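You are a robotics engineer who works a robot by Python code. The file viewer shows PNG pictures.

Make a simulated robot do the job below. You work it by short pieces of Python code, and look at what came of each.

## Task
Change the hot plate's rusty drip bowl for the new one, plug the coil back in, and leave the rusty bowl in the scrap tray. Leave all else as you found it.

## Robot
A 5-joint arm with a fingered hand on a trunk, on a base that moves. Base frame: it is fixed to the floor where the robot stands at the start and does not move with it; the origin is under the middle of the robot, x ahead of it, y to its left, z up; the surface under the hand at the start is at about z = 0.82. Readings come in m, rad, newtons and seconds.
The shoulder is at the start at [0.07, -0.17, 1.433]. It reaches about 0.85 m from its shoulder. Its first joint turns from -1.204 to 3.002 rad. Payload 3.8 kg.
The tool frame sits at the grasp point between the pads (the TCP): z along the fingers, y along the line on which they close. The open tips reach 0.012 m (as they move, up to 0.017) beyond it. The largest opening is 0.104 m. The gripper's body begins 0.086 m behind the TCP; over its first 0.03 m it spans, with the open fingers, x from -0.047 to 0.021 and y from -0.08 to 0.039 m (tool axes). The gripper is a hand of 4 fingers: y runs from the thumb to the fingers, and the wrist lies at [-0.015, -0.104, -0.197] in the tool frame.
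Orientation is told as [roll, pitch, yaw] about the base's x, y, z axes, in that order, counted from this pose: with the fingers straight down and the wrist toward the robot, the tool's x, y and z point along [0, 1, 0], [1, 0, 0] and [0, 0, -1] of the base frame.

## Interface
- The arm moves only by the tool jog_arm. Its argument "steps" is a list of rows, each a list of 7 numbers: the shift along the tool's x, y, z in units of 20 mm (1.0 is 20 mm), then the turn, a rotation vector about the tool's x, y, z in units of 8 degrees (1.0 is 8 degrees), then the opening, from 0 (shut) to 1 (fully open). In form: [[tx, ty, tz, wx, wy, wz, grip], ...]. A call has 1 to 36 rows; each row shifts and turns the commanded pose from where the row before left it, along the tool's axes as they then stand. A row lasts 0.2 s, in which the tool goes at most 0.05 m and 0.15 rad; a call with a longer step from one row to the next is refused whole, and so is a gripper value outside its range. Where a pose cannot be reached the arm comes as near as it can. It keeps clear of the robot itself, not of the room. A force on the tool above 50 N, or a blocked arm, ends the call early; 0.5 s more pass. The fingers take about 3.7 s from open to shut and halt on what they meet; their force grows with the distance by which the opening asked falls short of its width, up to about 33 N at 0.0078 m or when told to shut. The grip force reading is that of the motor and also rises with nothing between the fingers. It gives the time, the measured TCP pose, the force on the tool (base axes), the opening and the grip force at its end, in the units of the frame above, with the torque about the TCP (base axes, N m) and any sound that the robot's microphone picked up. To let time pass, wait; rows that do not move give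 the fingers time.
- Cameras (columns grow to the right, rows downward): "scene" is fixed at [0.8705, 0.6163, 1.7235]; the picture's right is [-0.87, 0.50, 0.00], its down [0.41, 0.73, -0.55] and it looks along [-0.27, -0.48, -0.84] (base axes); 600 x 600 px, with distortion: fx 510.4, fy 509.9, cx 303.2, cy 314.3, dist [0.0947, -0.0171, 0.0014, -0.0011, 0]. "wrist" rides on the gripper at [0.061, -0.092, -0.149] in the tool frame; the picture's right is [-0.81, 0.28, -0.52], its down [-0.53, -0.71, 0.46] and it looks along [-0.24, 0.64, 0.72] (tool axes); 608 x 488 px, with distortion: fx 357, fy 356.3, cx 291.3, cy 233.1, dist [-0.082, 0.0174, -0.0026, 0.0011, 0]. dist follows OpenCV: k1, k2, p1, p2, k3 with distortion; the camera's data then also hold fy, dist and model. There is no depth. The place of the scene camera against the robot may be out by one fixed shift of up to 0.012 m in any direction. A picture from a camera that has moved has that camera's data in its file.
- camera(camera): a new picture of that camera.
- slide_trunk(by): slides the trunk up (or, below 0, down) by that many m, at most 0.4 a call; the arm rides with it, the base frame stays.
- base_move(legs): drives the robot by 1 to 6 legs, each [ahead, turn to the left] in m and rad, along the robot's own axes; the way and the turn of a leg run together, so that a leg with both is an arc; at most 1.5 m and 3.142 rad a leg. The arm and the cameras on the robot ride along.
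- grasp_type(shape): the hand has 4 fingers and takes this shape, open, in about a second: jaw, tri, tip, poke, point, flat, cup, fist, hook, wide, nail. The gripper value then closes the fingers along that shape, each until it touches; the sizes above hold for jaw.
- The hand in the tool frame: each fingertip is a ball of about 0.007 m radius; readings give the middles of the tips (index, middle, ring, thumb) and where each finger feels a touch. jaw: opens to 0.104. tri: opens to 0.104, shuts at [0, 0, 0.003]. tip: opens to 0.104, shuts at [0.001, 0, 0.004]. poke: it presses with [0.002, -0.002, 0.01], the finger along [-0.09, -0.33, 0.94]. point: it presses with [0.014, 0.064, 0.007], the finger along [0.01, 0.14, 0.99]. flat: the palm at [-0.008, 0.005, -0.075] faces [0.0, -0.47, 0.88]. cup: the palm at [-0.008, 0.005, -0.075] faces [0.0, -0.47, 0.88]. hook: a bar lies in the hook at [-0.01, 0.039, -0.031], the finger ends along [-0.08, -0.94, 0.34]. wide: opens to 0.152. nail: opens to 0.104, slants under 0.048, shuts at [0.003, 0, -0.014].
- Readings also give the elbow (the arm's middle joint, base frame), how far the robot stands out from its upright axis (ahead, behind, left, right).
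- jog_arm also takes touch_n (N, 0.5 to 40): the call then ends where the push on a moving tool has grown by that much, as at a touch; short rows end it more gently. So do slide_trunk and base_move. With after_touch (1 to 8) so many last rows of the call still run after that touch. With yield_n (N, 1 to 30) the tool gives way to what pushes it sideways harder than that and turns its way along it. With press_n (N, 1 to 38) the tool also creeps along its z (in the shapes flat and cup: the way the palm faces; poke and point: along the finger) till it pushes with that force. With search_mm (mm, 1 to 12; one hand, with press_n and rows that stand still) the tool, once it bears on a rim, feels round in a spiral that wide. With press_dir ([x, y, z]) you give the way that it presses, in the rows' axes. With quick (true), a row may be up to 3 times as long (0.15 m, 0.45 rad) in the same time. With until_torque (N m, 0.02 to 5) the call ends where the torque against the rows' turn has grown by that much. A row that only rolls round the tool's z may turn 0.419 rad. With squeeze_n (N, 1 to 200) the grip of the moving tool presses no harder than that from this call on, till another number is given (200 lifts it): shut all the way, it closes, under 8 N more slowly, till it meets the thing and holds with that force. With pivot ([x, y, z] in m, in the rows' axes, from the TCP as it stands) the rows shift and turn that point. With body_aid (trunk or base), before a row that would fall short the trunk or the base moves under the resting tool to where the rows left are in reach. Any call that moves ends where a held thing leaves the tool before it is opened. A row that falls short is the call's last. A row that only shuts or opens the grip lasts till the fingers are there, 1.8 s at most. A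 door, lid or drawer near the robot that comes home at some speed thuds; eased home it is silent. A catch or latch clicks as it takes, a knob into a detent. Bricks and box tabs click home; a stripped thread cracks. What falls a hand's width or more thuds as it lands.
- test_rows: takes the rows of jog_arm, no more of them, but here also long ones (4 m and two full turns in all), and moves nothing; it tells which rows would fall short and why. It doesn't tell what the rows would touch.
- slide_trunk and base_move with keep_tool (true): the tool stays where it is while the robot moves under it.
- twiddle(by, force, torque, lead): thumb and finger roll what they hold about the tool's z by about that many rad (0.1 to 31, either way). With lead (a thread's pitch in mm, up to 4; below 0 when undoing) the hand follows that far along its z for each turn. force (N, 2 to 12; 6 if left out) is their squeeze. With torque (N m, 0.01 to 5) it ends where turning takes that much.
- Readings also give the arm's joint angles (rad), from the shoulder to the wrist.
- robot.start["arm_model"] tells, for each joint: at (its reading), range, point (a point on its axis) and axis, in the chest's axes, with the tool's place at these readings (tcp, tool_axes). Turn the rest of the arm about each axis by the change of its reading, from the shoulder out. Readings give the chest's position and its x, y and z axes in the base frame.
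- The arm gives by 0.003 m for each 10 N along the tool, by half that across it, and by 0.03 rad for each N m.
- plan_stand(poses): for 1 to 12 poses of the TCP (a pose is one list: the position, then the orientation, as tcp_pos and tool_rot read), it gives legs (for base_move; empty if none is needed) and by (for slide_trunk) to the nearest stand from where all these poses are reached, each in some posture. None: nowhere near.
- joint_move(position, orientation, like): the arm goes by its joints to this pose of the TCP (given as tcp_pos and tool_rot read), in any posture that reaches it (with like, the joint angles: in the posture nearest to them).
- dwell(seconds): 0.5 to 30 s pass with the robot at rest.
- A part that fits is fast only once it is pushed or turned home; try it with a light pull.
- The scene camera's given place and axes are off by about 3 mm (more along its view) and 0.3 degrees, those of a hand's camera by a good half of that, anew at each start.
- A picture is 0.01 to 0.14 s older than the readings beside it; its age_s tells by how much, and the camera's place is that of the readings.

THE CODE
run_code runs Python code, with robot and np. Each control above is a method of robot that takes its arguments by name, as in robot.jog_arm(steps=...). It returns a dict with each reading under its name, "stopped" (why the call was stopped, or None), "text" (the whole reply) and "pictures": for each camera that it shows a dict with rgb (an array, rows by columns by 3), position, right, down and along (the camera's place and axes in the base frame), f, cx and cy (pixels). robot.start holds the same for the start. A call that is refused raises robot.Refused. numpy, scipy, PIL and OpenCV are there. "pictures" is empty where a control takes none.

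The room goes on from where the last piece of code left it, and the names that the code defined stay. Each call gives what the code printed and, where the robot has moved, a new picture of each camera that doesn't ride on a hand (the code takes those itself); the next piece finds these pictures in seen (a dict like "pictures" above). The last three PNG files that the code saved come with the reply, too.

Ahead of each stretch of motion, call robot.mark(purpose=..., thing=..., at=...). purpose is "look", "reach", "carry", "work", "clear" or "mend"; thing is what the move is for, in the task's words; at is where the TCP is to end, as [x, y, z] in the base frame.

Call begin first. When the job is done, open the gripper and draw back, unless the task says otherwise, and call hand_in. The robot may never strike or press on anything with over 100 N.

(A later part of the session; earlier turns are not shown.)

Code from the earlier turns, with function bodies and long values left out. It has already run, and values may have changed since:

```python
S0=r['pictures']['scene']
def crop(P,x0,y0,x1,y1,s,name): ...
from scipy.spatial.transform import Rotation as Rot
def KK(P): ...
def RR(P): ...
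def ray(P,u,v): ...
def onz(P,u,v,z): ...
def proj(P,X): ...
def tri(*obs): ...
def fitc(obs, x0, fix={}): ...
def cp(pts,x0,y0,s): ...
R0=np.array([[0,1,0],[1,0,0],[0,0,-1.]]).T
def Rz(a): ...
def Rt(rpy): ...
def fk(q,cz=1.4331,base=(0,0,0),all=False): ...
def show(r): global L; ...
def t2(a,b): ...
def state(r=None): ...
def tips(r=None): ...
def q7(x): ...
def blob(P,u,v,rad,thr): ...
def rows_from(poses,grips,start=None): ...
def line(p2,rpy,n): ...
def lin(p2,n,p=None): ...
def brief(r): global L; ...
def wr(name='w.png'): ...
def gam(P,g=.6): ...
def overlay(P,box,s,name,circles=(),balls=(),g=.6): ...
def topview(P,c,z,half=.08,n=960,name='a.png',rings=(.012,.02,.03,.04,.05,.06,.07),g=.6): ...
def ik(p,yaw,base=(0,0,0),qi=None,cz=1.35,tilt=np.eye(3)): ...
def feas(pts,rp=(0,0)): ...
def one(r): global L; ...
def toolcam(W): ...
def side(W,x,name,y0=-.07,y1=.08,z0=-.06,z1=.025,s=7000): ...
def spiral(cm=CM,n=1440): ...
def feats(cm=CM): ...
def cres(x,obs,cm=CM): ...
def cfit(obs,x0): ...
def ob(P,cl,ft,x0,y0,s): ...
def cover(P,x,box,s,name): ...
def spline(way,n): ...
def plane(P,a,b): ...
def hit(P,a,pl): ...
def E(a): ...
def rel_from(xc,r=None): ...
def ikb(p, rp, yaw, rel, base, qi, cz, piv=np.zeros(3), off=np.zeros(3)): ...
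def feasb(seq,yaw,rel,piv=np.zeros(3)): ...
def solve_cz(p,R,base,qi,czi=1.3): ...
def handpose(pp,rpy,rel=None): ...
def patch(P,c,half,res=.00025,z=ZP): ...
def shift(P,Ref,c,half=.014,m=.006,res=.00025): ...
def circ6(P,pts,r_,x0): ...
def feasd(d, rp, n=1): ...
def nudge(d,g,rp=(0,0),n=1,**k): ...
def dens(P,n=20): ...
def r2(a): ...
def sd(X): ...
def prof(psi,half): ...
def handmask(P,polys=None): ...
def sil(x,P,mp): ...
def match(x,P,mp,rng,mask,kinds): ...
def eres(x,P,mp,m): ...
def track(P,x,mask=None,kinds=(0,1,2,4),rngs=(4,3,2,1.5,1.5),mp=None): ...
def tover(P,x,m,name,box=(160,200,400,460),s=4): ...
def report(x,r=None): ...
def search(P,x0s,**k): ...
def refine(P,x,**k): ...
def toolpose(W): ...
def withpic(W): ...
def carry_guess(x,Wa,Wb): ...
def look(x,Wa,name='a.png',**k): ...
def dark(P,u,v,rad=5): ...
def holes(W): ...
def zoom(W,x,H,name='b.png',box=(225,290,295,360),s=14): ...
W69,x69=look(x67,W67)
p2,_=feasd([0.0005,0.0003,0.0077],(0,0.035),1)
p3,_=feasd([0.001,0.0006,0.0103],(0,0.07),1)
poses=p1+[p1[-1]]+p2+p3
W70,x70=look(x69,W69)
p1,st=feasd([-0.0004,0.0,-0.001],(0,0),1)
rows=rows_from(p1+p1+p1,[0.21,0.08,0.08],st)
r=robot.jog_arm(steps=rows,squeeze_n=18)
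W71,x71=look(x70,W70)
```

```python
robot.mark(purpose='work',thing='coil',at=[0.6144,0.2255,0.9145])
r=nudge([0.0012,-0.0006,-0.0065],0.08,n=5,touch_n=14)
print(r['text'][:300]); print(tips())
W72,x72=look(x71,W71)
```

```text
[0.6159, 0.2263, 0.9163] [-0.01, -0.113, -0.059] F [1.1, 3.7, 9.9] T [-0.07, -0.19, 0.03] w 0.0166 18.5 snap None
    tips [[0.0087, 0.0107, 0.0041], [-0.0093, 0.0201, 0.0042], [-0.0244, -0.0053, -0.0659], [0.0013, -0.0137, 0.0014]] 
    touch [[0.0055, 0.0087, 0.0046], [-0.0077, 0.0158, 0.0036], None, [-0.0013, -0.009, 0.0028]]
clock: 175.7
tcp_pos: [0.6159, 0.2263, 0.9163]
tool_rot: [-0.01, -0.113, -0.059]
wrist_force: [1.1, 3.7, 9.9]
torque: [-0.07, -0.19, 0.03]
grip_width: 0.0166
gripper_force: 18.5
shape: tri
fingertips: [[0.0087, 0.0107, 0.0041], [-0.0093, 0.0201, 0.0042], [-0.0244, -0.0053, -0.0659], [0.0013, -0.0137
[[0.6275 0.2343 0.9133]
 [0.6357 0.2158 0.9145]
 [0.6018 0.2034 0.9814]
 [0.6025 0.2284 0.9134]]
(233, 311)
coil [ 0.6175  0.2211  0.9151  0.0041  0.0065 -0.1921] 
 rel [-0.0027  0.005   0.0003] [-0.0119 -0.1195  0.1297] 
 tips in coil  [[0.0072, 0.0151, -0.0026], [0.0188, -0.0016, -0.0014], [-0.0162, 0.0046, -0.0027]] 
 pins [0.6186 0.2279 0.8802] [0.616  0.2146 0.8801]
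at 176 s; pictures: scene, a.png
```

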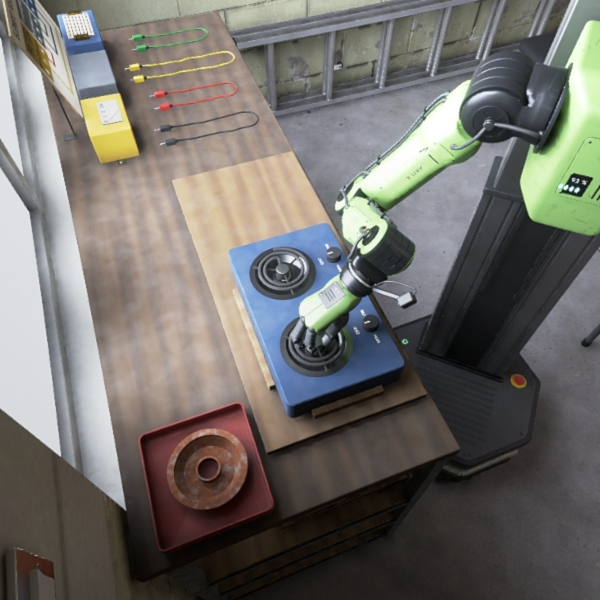

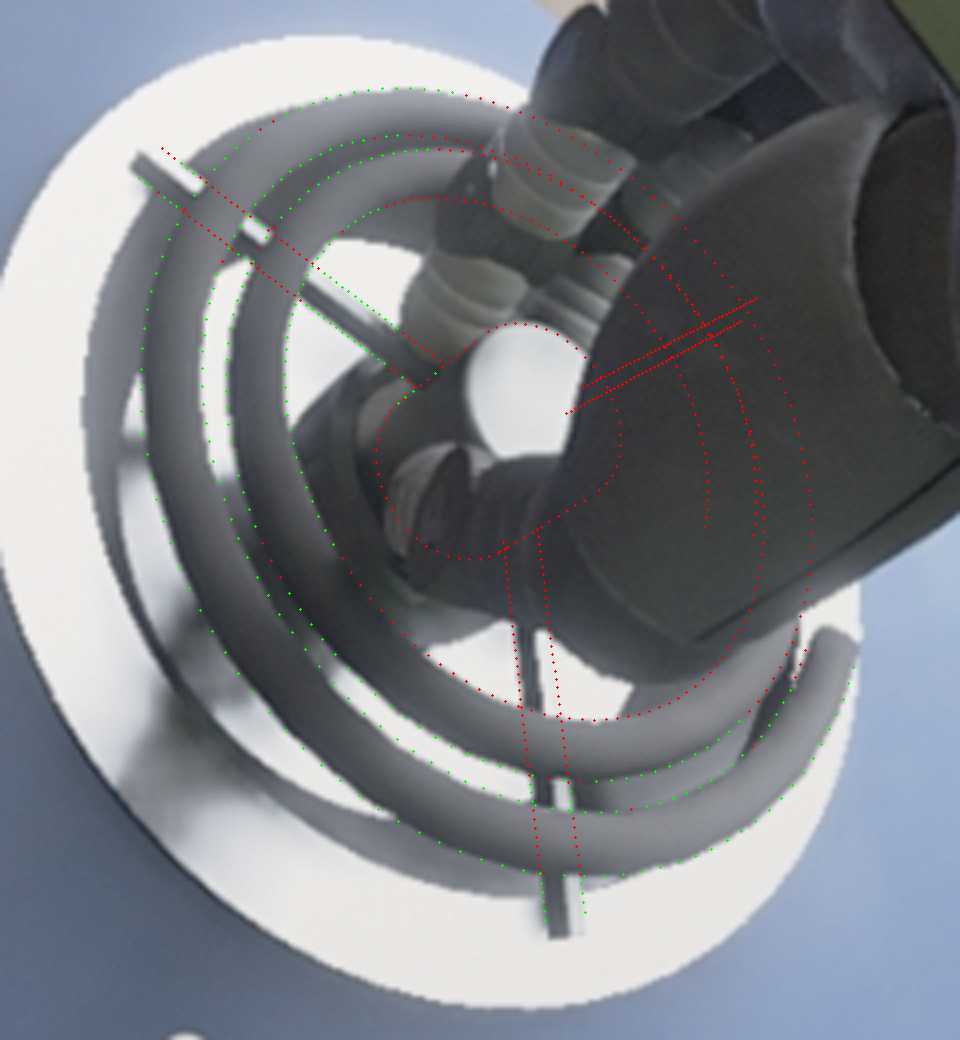

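```python
robot.mark(purpose='work',thing='coil',at=[0.615,0.2263,0.9168])
ps,st=feasd([-0.0006,0.0008,0.0068],(0,0),5)
r=robot.jog_arm(steps=rows_from(ps+[ps[-1]]*2,0.08,st)); one(r); print(tips())
W73,x73=look(x72,W72)
```

```text
[0.6154, 0.2255, 0.9164] [-0.015, -0.103, -0.066] F [0.57, 2.53, 0.21] T [-0.03, -0.05, -0.02] w 0.0166 18.5 None None
    tips [[0.0087, 0.0107, 0.0041], [-0.0093, 0.0201, 0.0042], [-0.0244, -0.0053, -0.0659], [0.0001, -0.0136, 0.002]] 
    touch [[0.0051, 0.0086, 0.0037], [-0.0081, 0.0144, 0.0041], None, [-0.0009, -0.0094, 0.0035]]
[[0.627  0.2334 0.9133]
 [0.6351 0.2148 0.9144]
 [0.6018 0.2029 0.9818]
 [0.6021 0.2264 0.913 ]]
(225, 310)
coil [ 0.6151  0.2219  0.9168  0.0058  0.0116 -0.1917] 
 rel [-0.0025  0.0052  0.0009] [-0.0203 -0.114   0.1268] 
 tips in coil  [[0.0075, 0.0151, -0.0021], [0.019, -0.0015, -0.0008], [-0.0156, 0.0036, -0.0026]] 
 pins [0.6161 0.2288 0.8818] [0.6135 0.2155 0.8817]
at 177 s; pictures: scene, a.png
```

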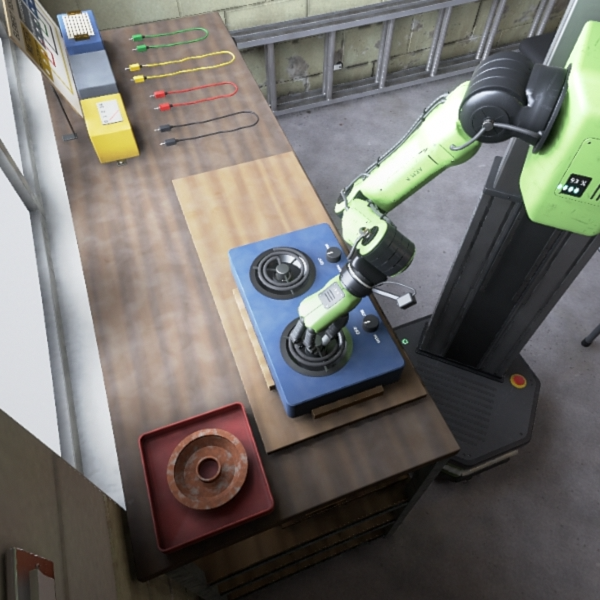

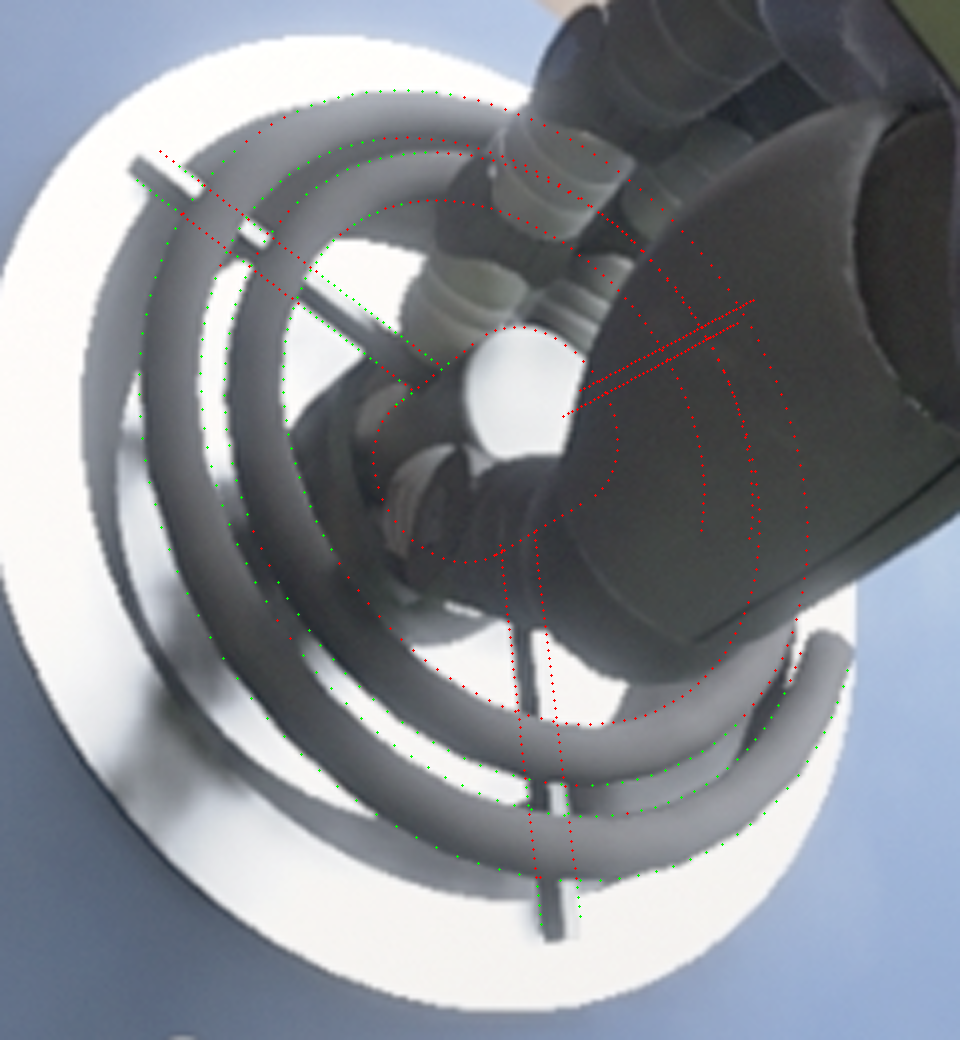

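```python
robot.mark(purpose='work',thing='coil',at=[0.615,0.2263,0.9175])
ps,st=feasd([0,0.0003,0.0028],(0,0),3)
r=robot.jog_arm(steps=rows_from(ps+[ps[-1]]*2,0.08,st)); one(r); print(tips())
W74,x74=look(x73,W73)
print(robot.test_rows(steps=[[0,0,0,0,0,0,0.08]])['text'])
```

```text
[0.6156, 0.2255, 0.9168] [-0.014, -0.098, -0.075] F [0.89, 3.49, -4.78] T [-0.03, -0.01, -0.01] w 0.0163 17.7 None None
    tips [[0.0087, 0.0107, 0.0041], [-0.0093, 0.0201, 0.0042], [-0.0244, -0.0053, -0.0659], [0.0001, -0.0136, 0.002]] 
    touch [[0.0053, 0.0089, 0.0035], [-0.0083, 0.0152, 0.0043], None, [-0.0008, -0.0096, 0.0029]]
[[0.6273 0.2333 0.9136]
 [0.6352 0.2146 0.9147]
 [0.6021 0.203  0.9822]
 [0.6023 0.2266 0.9135]]
(227, 311)
coil [ 0.6166  0.2222  0.9175  0.0047  0.0063 -0.1928] 
 rel [-0.0023  0.0052  0.0013] [-0.0184 -0.1042  0.1165] 
 tips in coil  [[0.0077, 0.0151, -0.0019], [0.0191, -0.0017, -0.0007], [-0.0155, 0.0037, -0.0022]] 
 pins [0.6177 0.2291 0.8826] [0.6151 0.2157 0.8825]
every row is in reach
fingertips at the last pose, as now bent (base frame): [[0.627, 0.234, 0.916], [0.634, 0.215, 0.918], [0.601, 0.202, 0.985], [0.601, 0.227, 0.916]]
at 178 s; pictures: scene, a.png
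```

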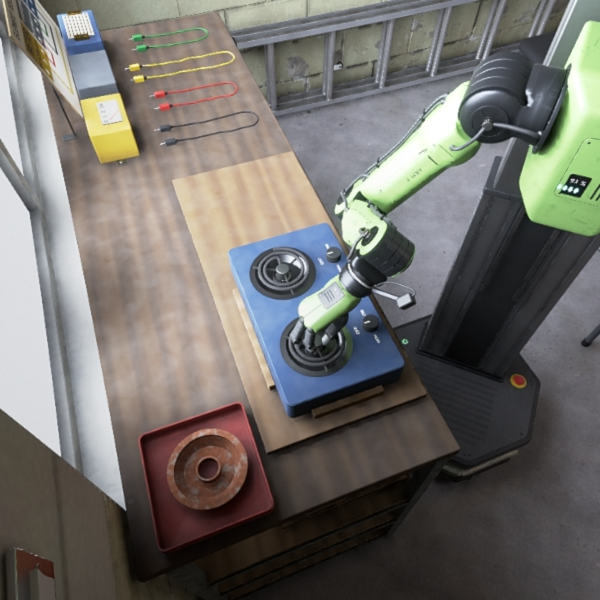

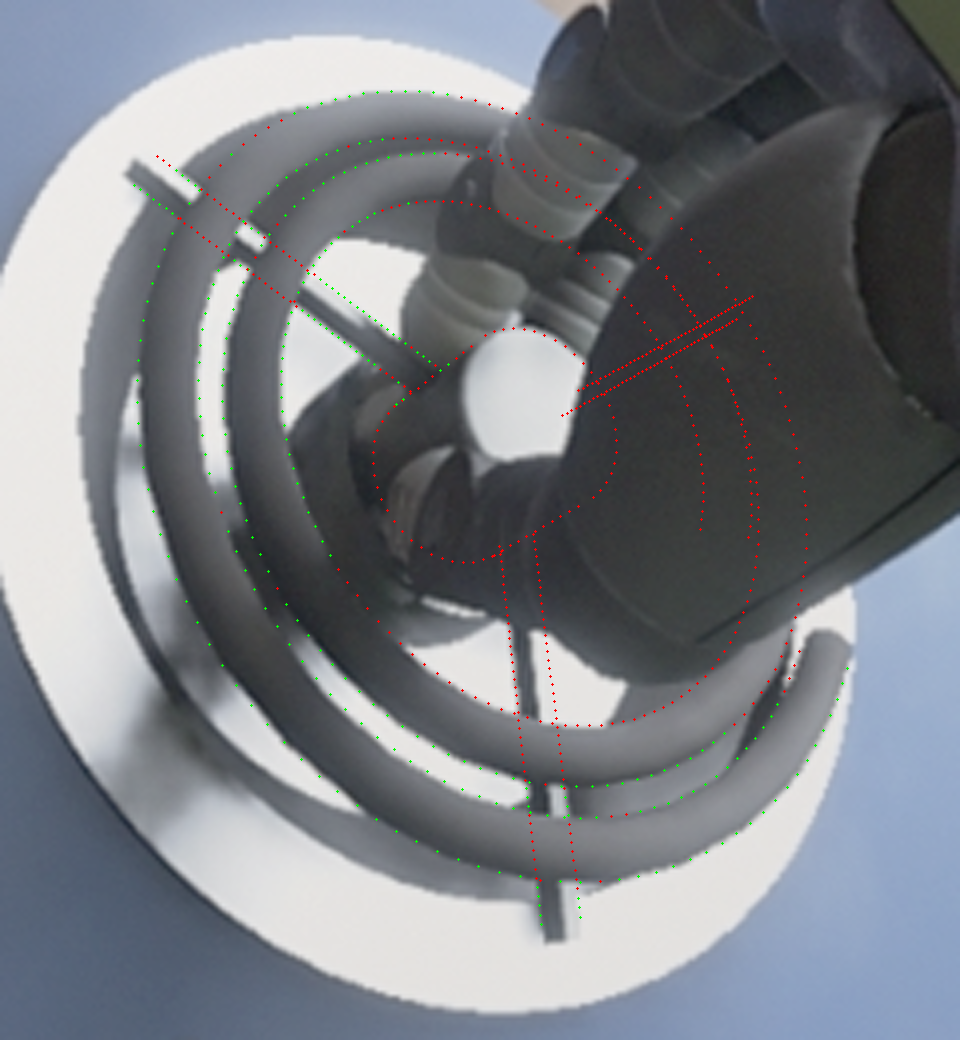

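```python
robot.mark(purpose='clear',thing='coil',at=[0.615,0.226,1.07])
r=robot.jog_arm(steps=[[0,0,0,0,0,0,0.195]]); one(r)
if r['gripper_force']<2 and np.linalg.norm(r['wrist_force'])<4 and r.get('heard') is None:
    r=robot.slide_trunk(by=0.15); one(r)
W75=wr('w.png')
```

```text
[0.6143, 0.2246, 0.9162] [-0.014, -0.099, -0.075] F [1.65, 2.58, -1.44] T [0.0, 0.02, 0.02] w 0.0193 0.0 None None
    tips [[0.0095, 0.0146, 0.0047], [-0.0077, 0.0221, 0.0034], [-0.0244, -0.0053, -0.0659], [0.001, -0.0159, 0.0021]] 
    touch [[0.0062, 0.01, 0.004], [-0.0073, 0.0185, 0.004], None, [-0.0004, -0.0091, 0.0032]]
[0.6135, 0.2255, 1.0662] [-0.014, -0.098, -0.075] F [1.2, 0.6, 0.5] T [-0.01, 0.02, -0.03] w 0.0206 0.0 None None
    tips [[0.0087, 0.0173, 0.0036], [-0.0076, 0.0172, 0.0047], [-0.0244, -0.0069, -0.0553], [0.0002, -0.0181, 0.0034]] 
    touch None
at 182 s; pictures: scene, w.png
```

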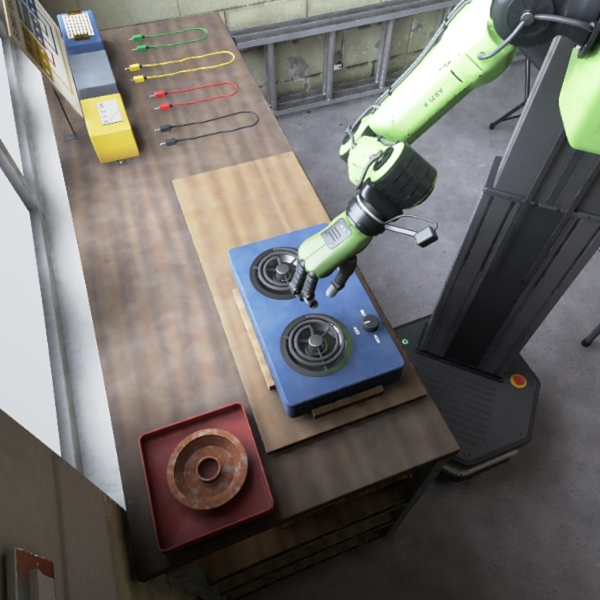

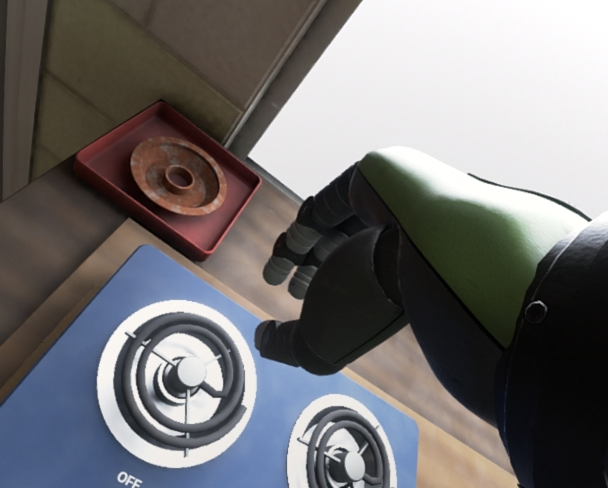

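```python
S=robot.camera(camera='scene')['pictures']['scene']
crop(gam(S),270,290,362,385,10,'s.png')
crop(gam(W75),85,285,405,488,3,'w.png')
from PIL import Image
Image.fromarray(np.hstack([S0['rgb'],S['rgb']]).astype('uint8')).save('both.png')
```

```text
at 182 s; pictures: s.png, w.png, both.png
```

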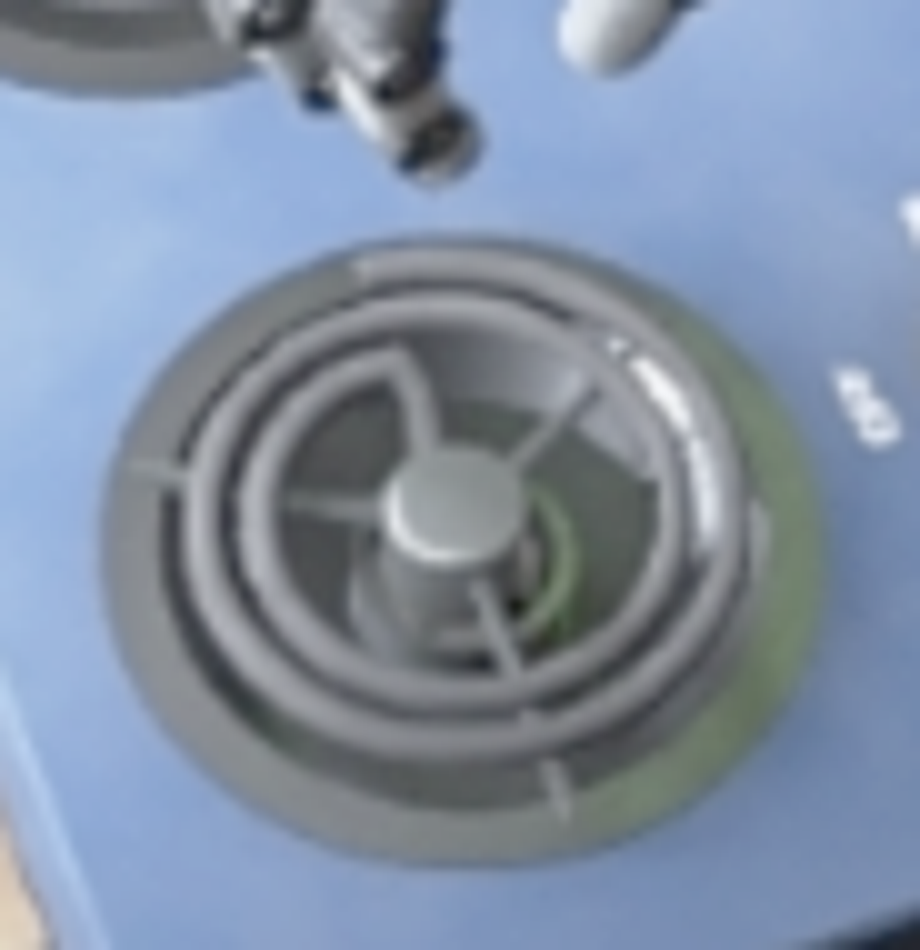

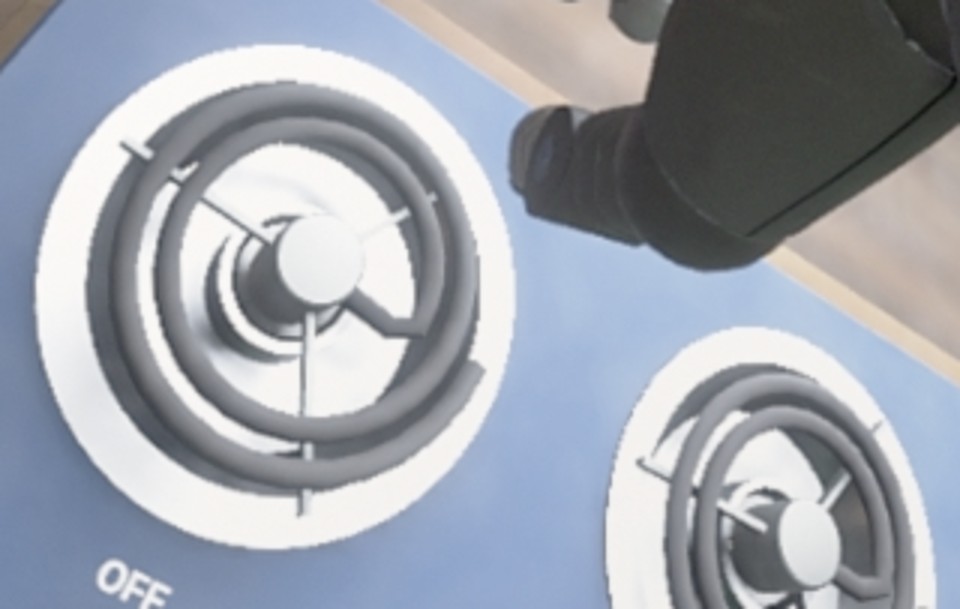

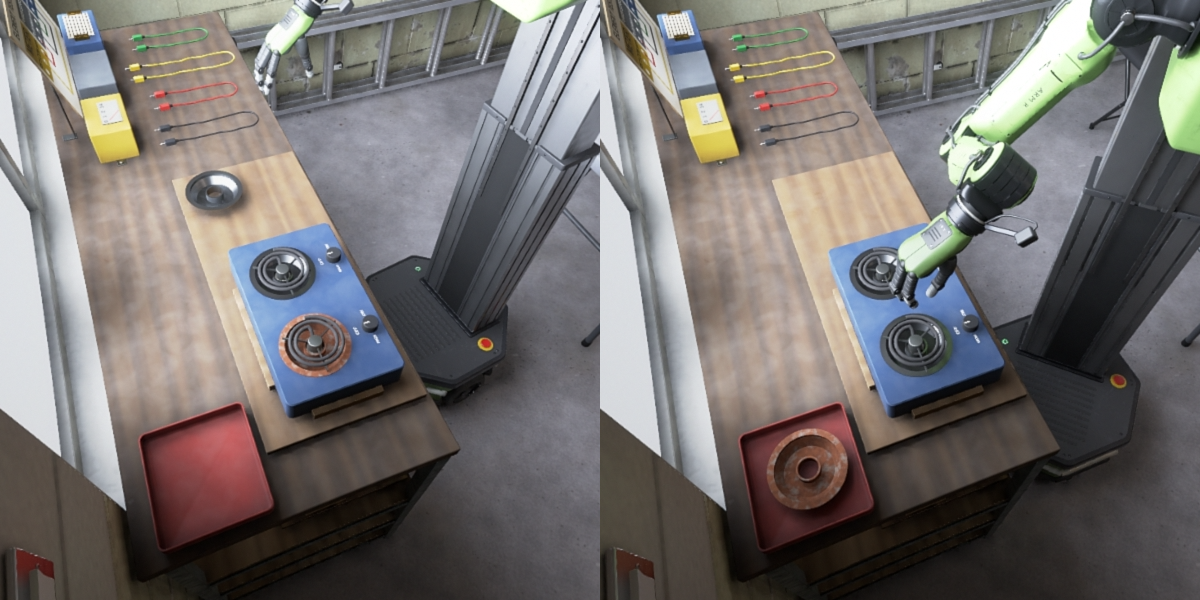

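```python
import cv2
def shift(A,B,cx,cy,hx,hy,circ=False):
    a=cv2.cvtColor(A['rgb'].astype('uint8'),cv2.COLOR_RGB2GRAY).astype('float32'); b=cv2.cvtColor(B['rgb'].astype('uint8'),cv2.COLOR_RGB2GRAY).astype('float32')
    from scipy.ndimage import map_coordinates as mc
    X,Y=np.meshgrid(np.arange(-hx,hx+.1,.5),np.arange(-hy,hy+.1,.5)); m=((X/hx)**2+(Y/hy)**2<=1) if circ else np.ones_like(X,bool)
    X=X[m]+cx;Y=Y[m]+cy; t=mc(a,[Y,X],order=3)
    from scipy.optimize import minimize
    o=minimize(lambda d:-np.corrcoef(t,mc(b,[Y+d[1],X+d[0]],order=3))[0,1],[0.3,-0.3],method='Nelder-Mead',options=dict(xatol=.01,fatol=1e-5,initial_simplex=[[0,0],[.6,0],[0,-.6]]))
    return o.x.round(2),round(-o.fun,3)
print('hub',shift(S0,S,315,340.8,7.5,6.5,True))
print('OFF',shift(S0,S,356,331,7,7)); print('HIGH',shift(S0,S,377,339,6,7)); print('knob',shift(S0,S,370,323,10,10))
print('corner',shift(S0,S,290,404,9,9))
for d in ([0,0,0.04],[0,-0.03,0.03],[0,0,0.02]):
    try:
        ps,st=feasd(d,(0,0),8); rows=rows_from(ps,list(np.linspace(.3,1,8)),st); print(d,robot.test_rows(steps=rows)['text'][:200])
    except AssertionError: print(d,'no')
```

```text
hub (array([ 0.63, -0.09]), np.float64(0.985))
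OFF (array([ 0.39, -0.34]), np.float64(0.969))
HIGH (array([ 0.48, -0.17]), np.float64(0.972))
knob (array([ 0.29, -0.21]), np.float64(0.986))
corner (array([ 0.64, -0.18]), np.float64(0.999))
[0, 0, 0.04] no
[0, -0.03, 0.03] no
[0, 0, 0.02] every row is in reach
fingertips at the last pose, as now bent (base frame): [[0.632, 0.233, 1.084], [0.631, 0.216, 1.084], [0.599, 0.203, 1.141], [0.597, 0.228, 1.082]]
at 182 s; pictures: scene
```

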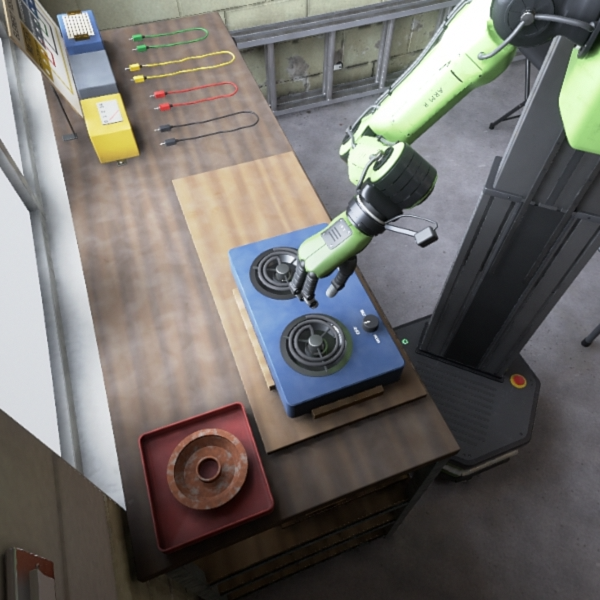

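```python
robot.mark(purpose='clear',thing='coil',at=[0.614,0.2255,1.086])
ps,st=feasd([0,0,0.02],(0,0),10)
r=robot.jog_arm(steps=rows_from(ps,1.0,st)); one(r)
W76=wr('w.png')
```

```text
[0.6148, 0.2251, 1.0866] [-0.012, -0.098, -0.112] F [0.1, -0.8, 1.0] T [-0.01, -0.02, 0.02] w 0.0977 0.0 None None
    tips [[0.0093, 0.0583, 0.0032], [-0.0085, 0.0585, 0.0039], [-0.0244, -0.0069, -0.0553], [-0.0008, -0.059, 0.0019]] 
    touch None
at 184 s; pictures: scene, w.png
```

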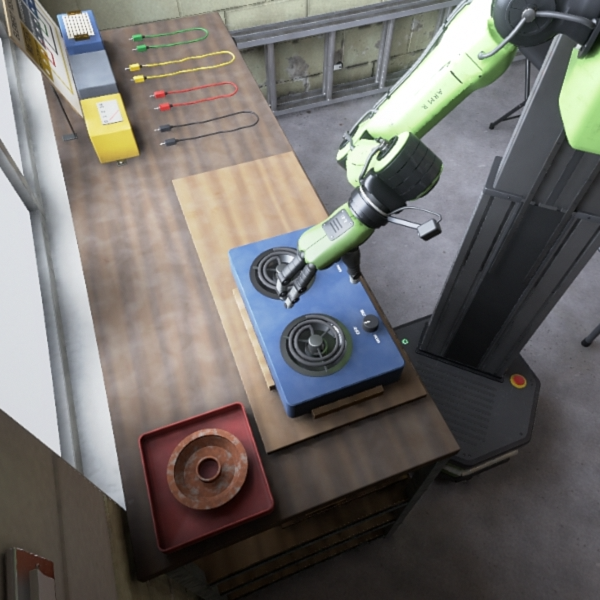

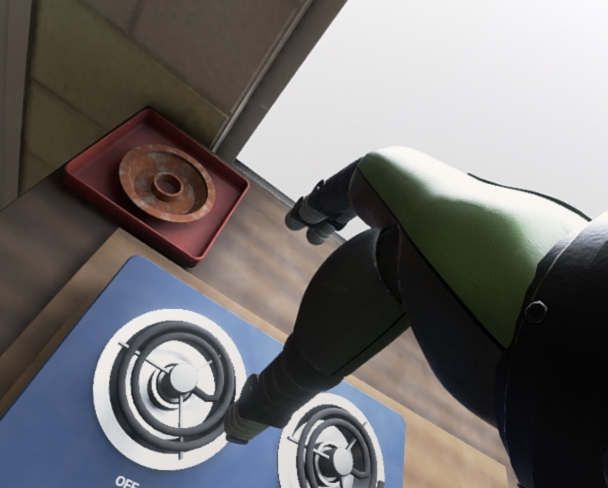

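Request:
hand_in()

```text
Handed in.
```

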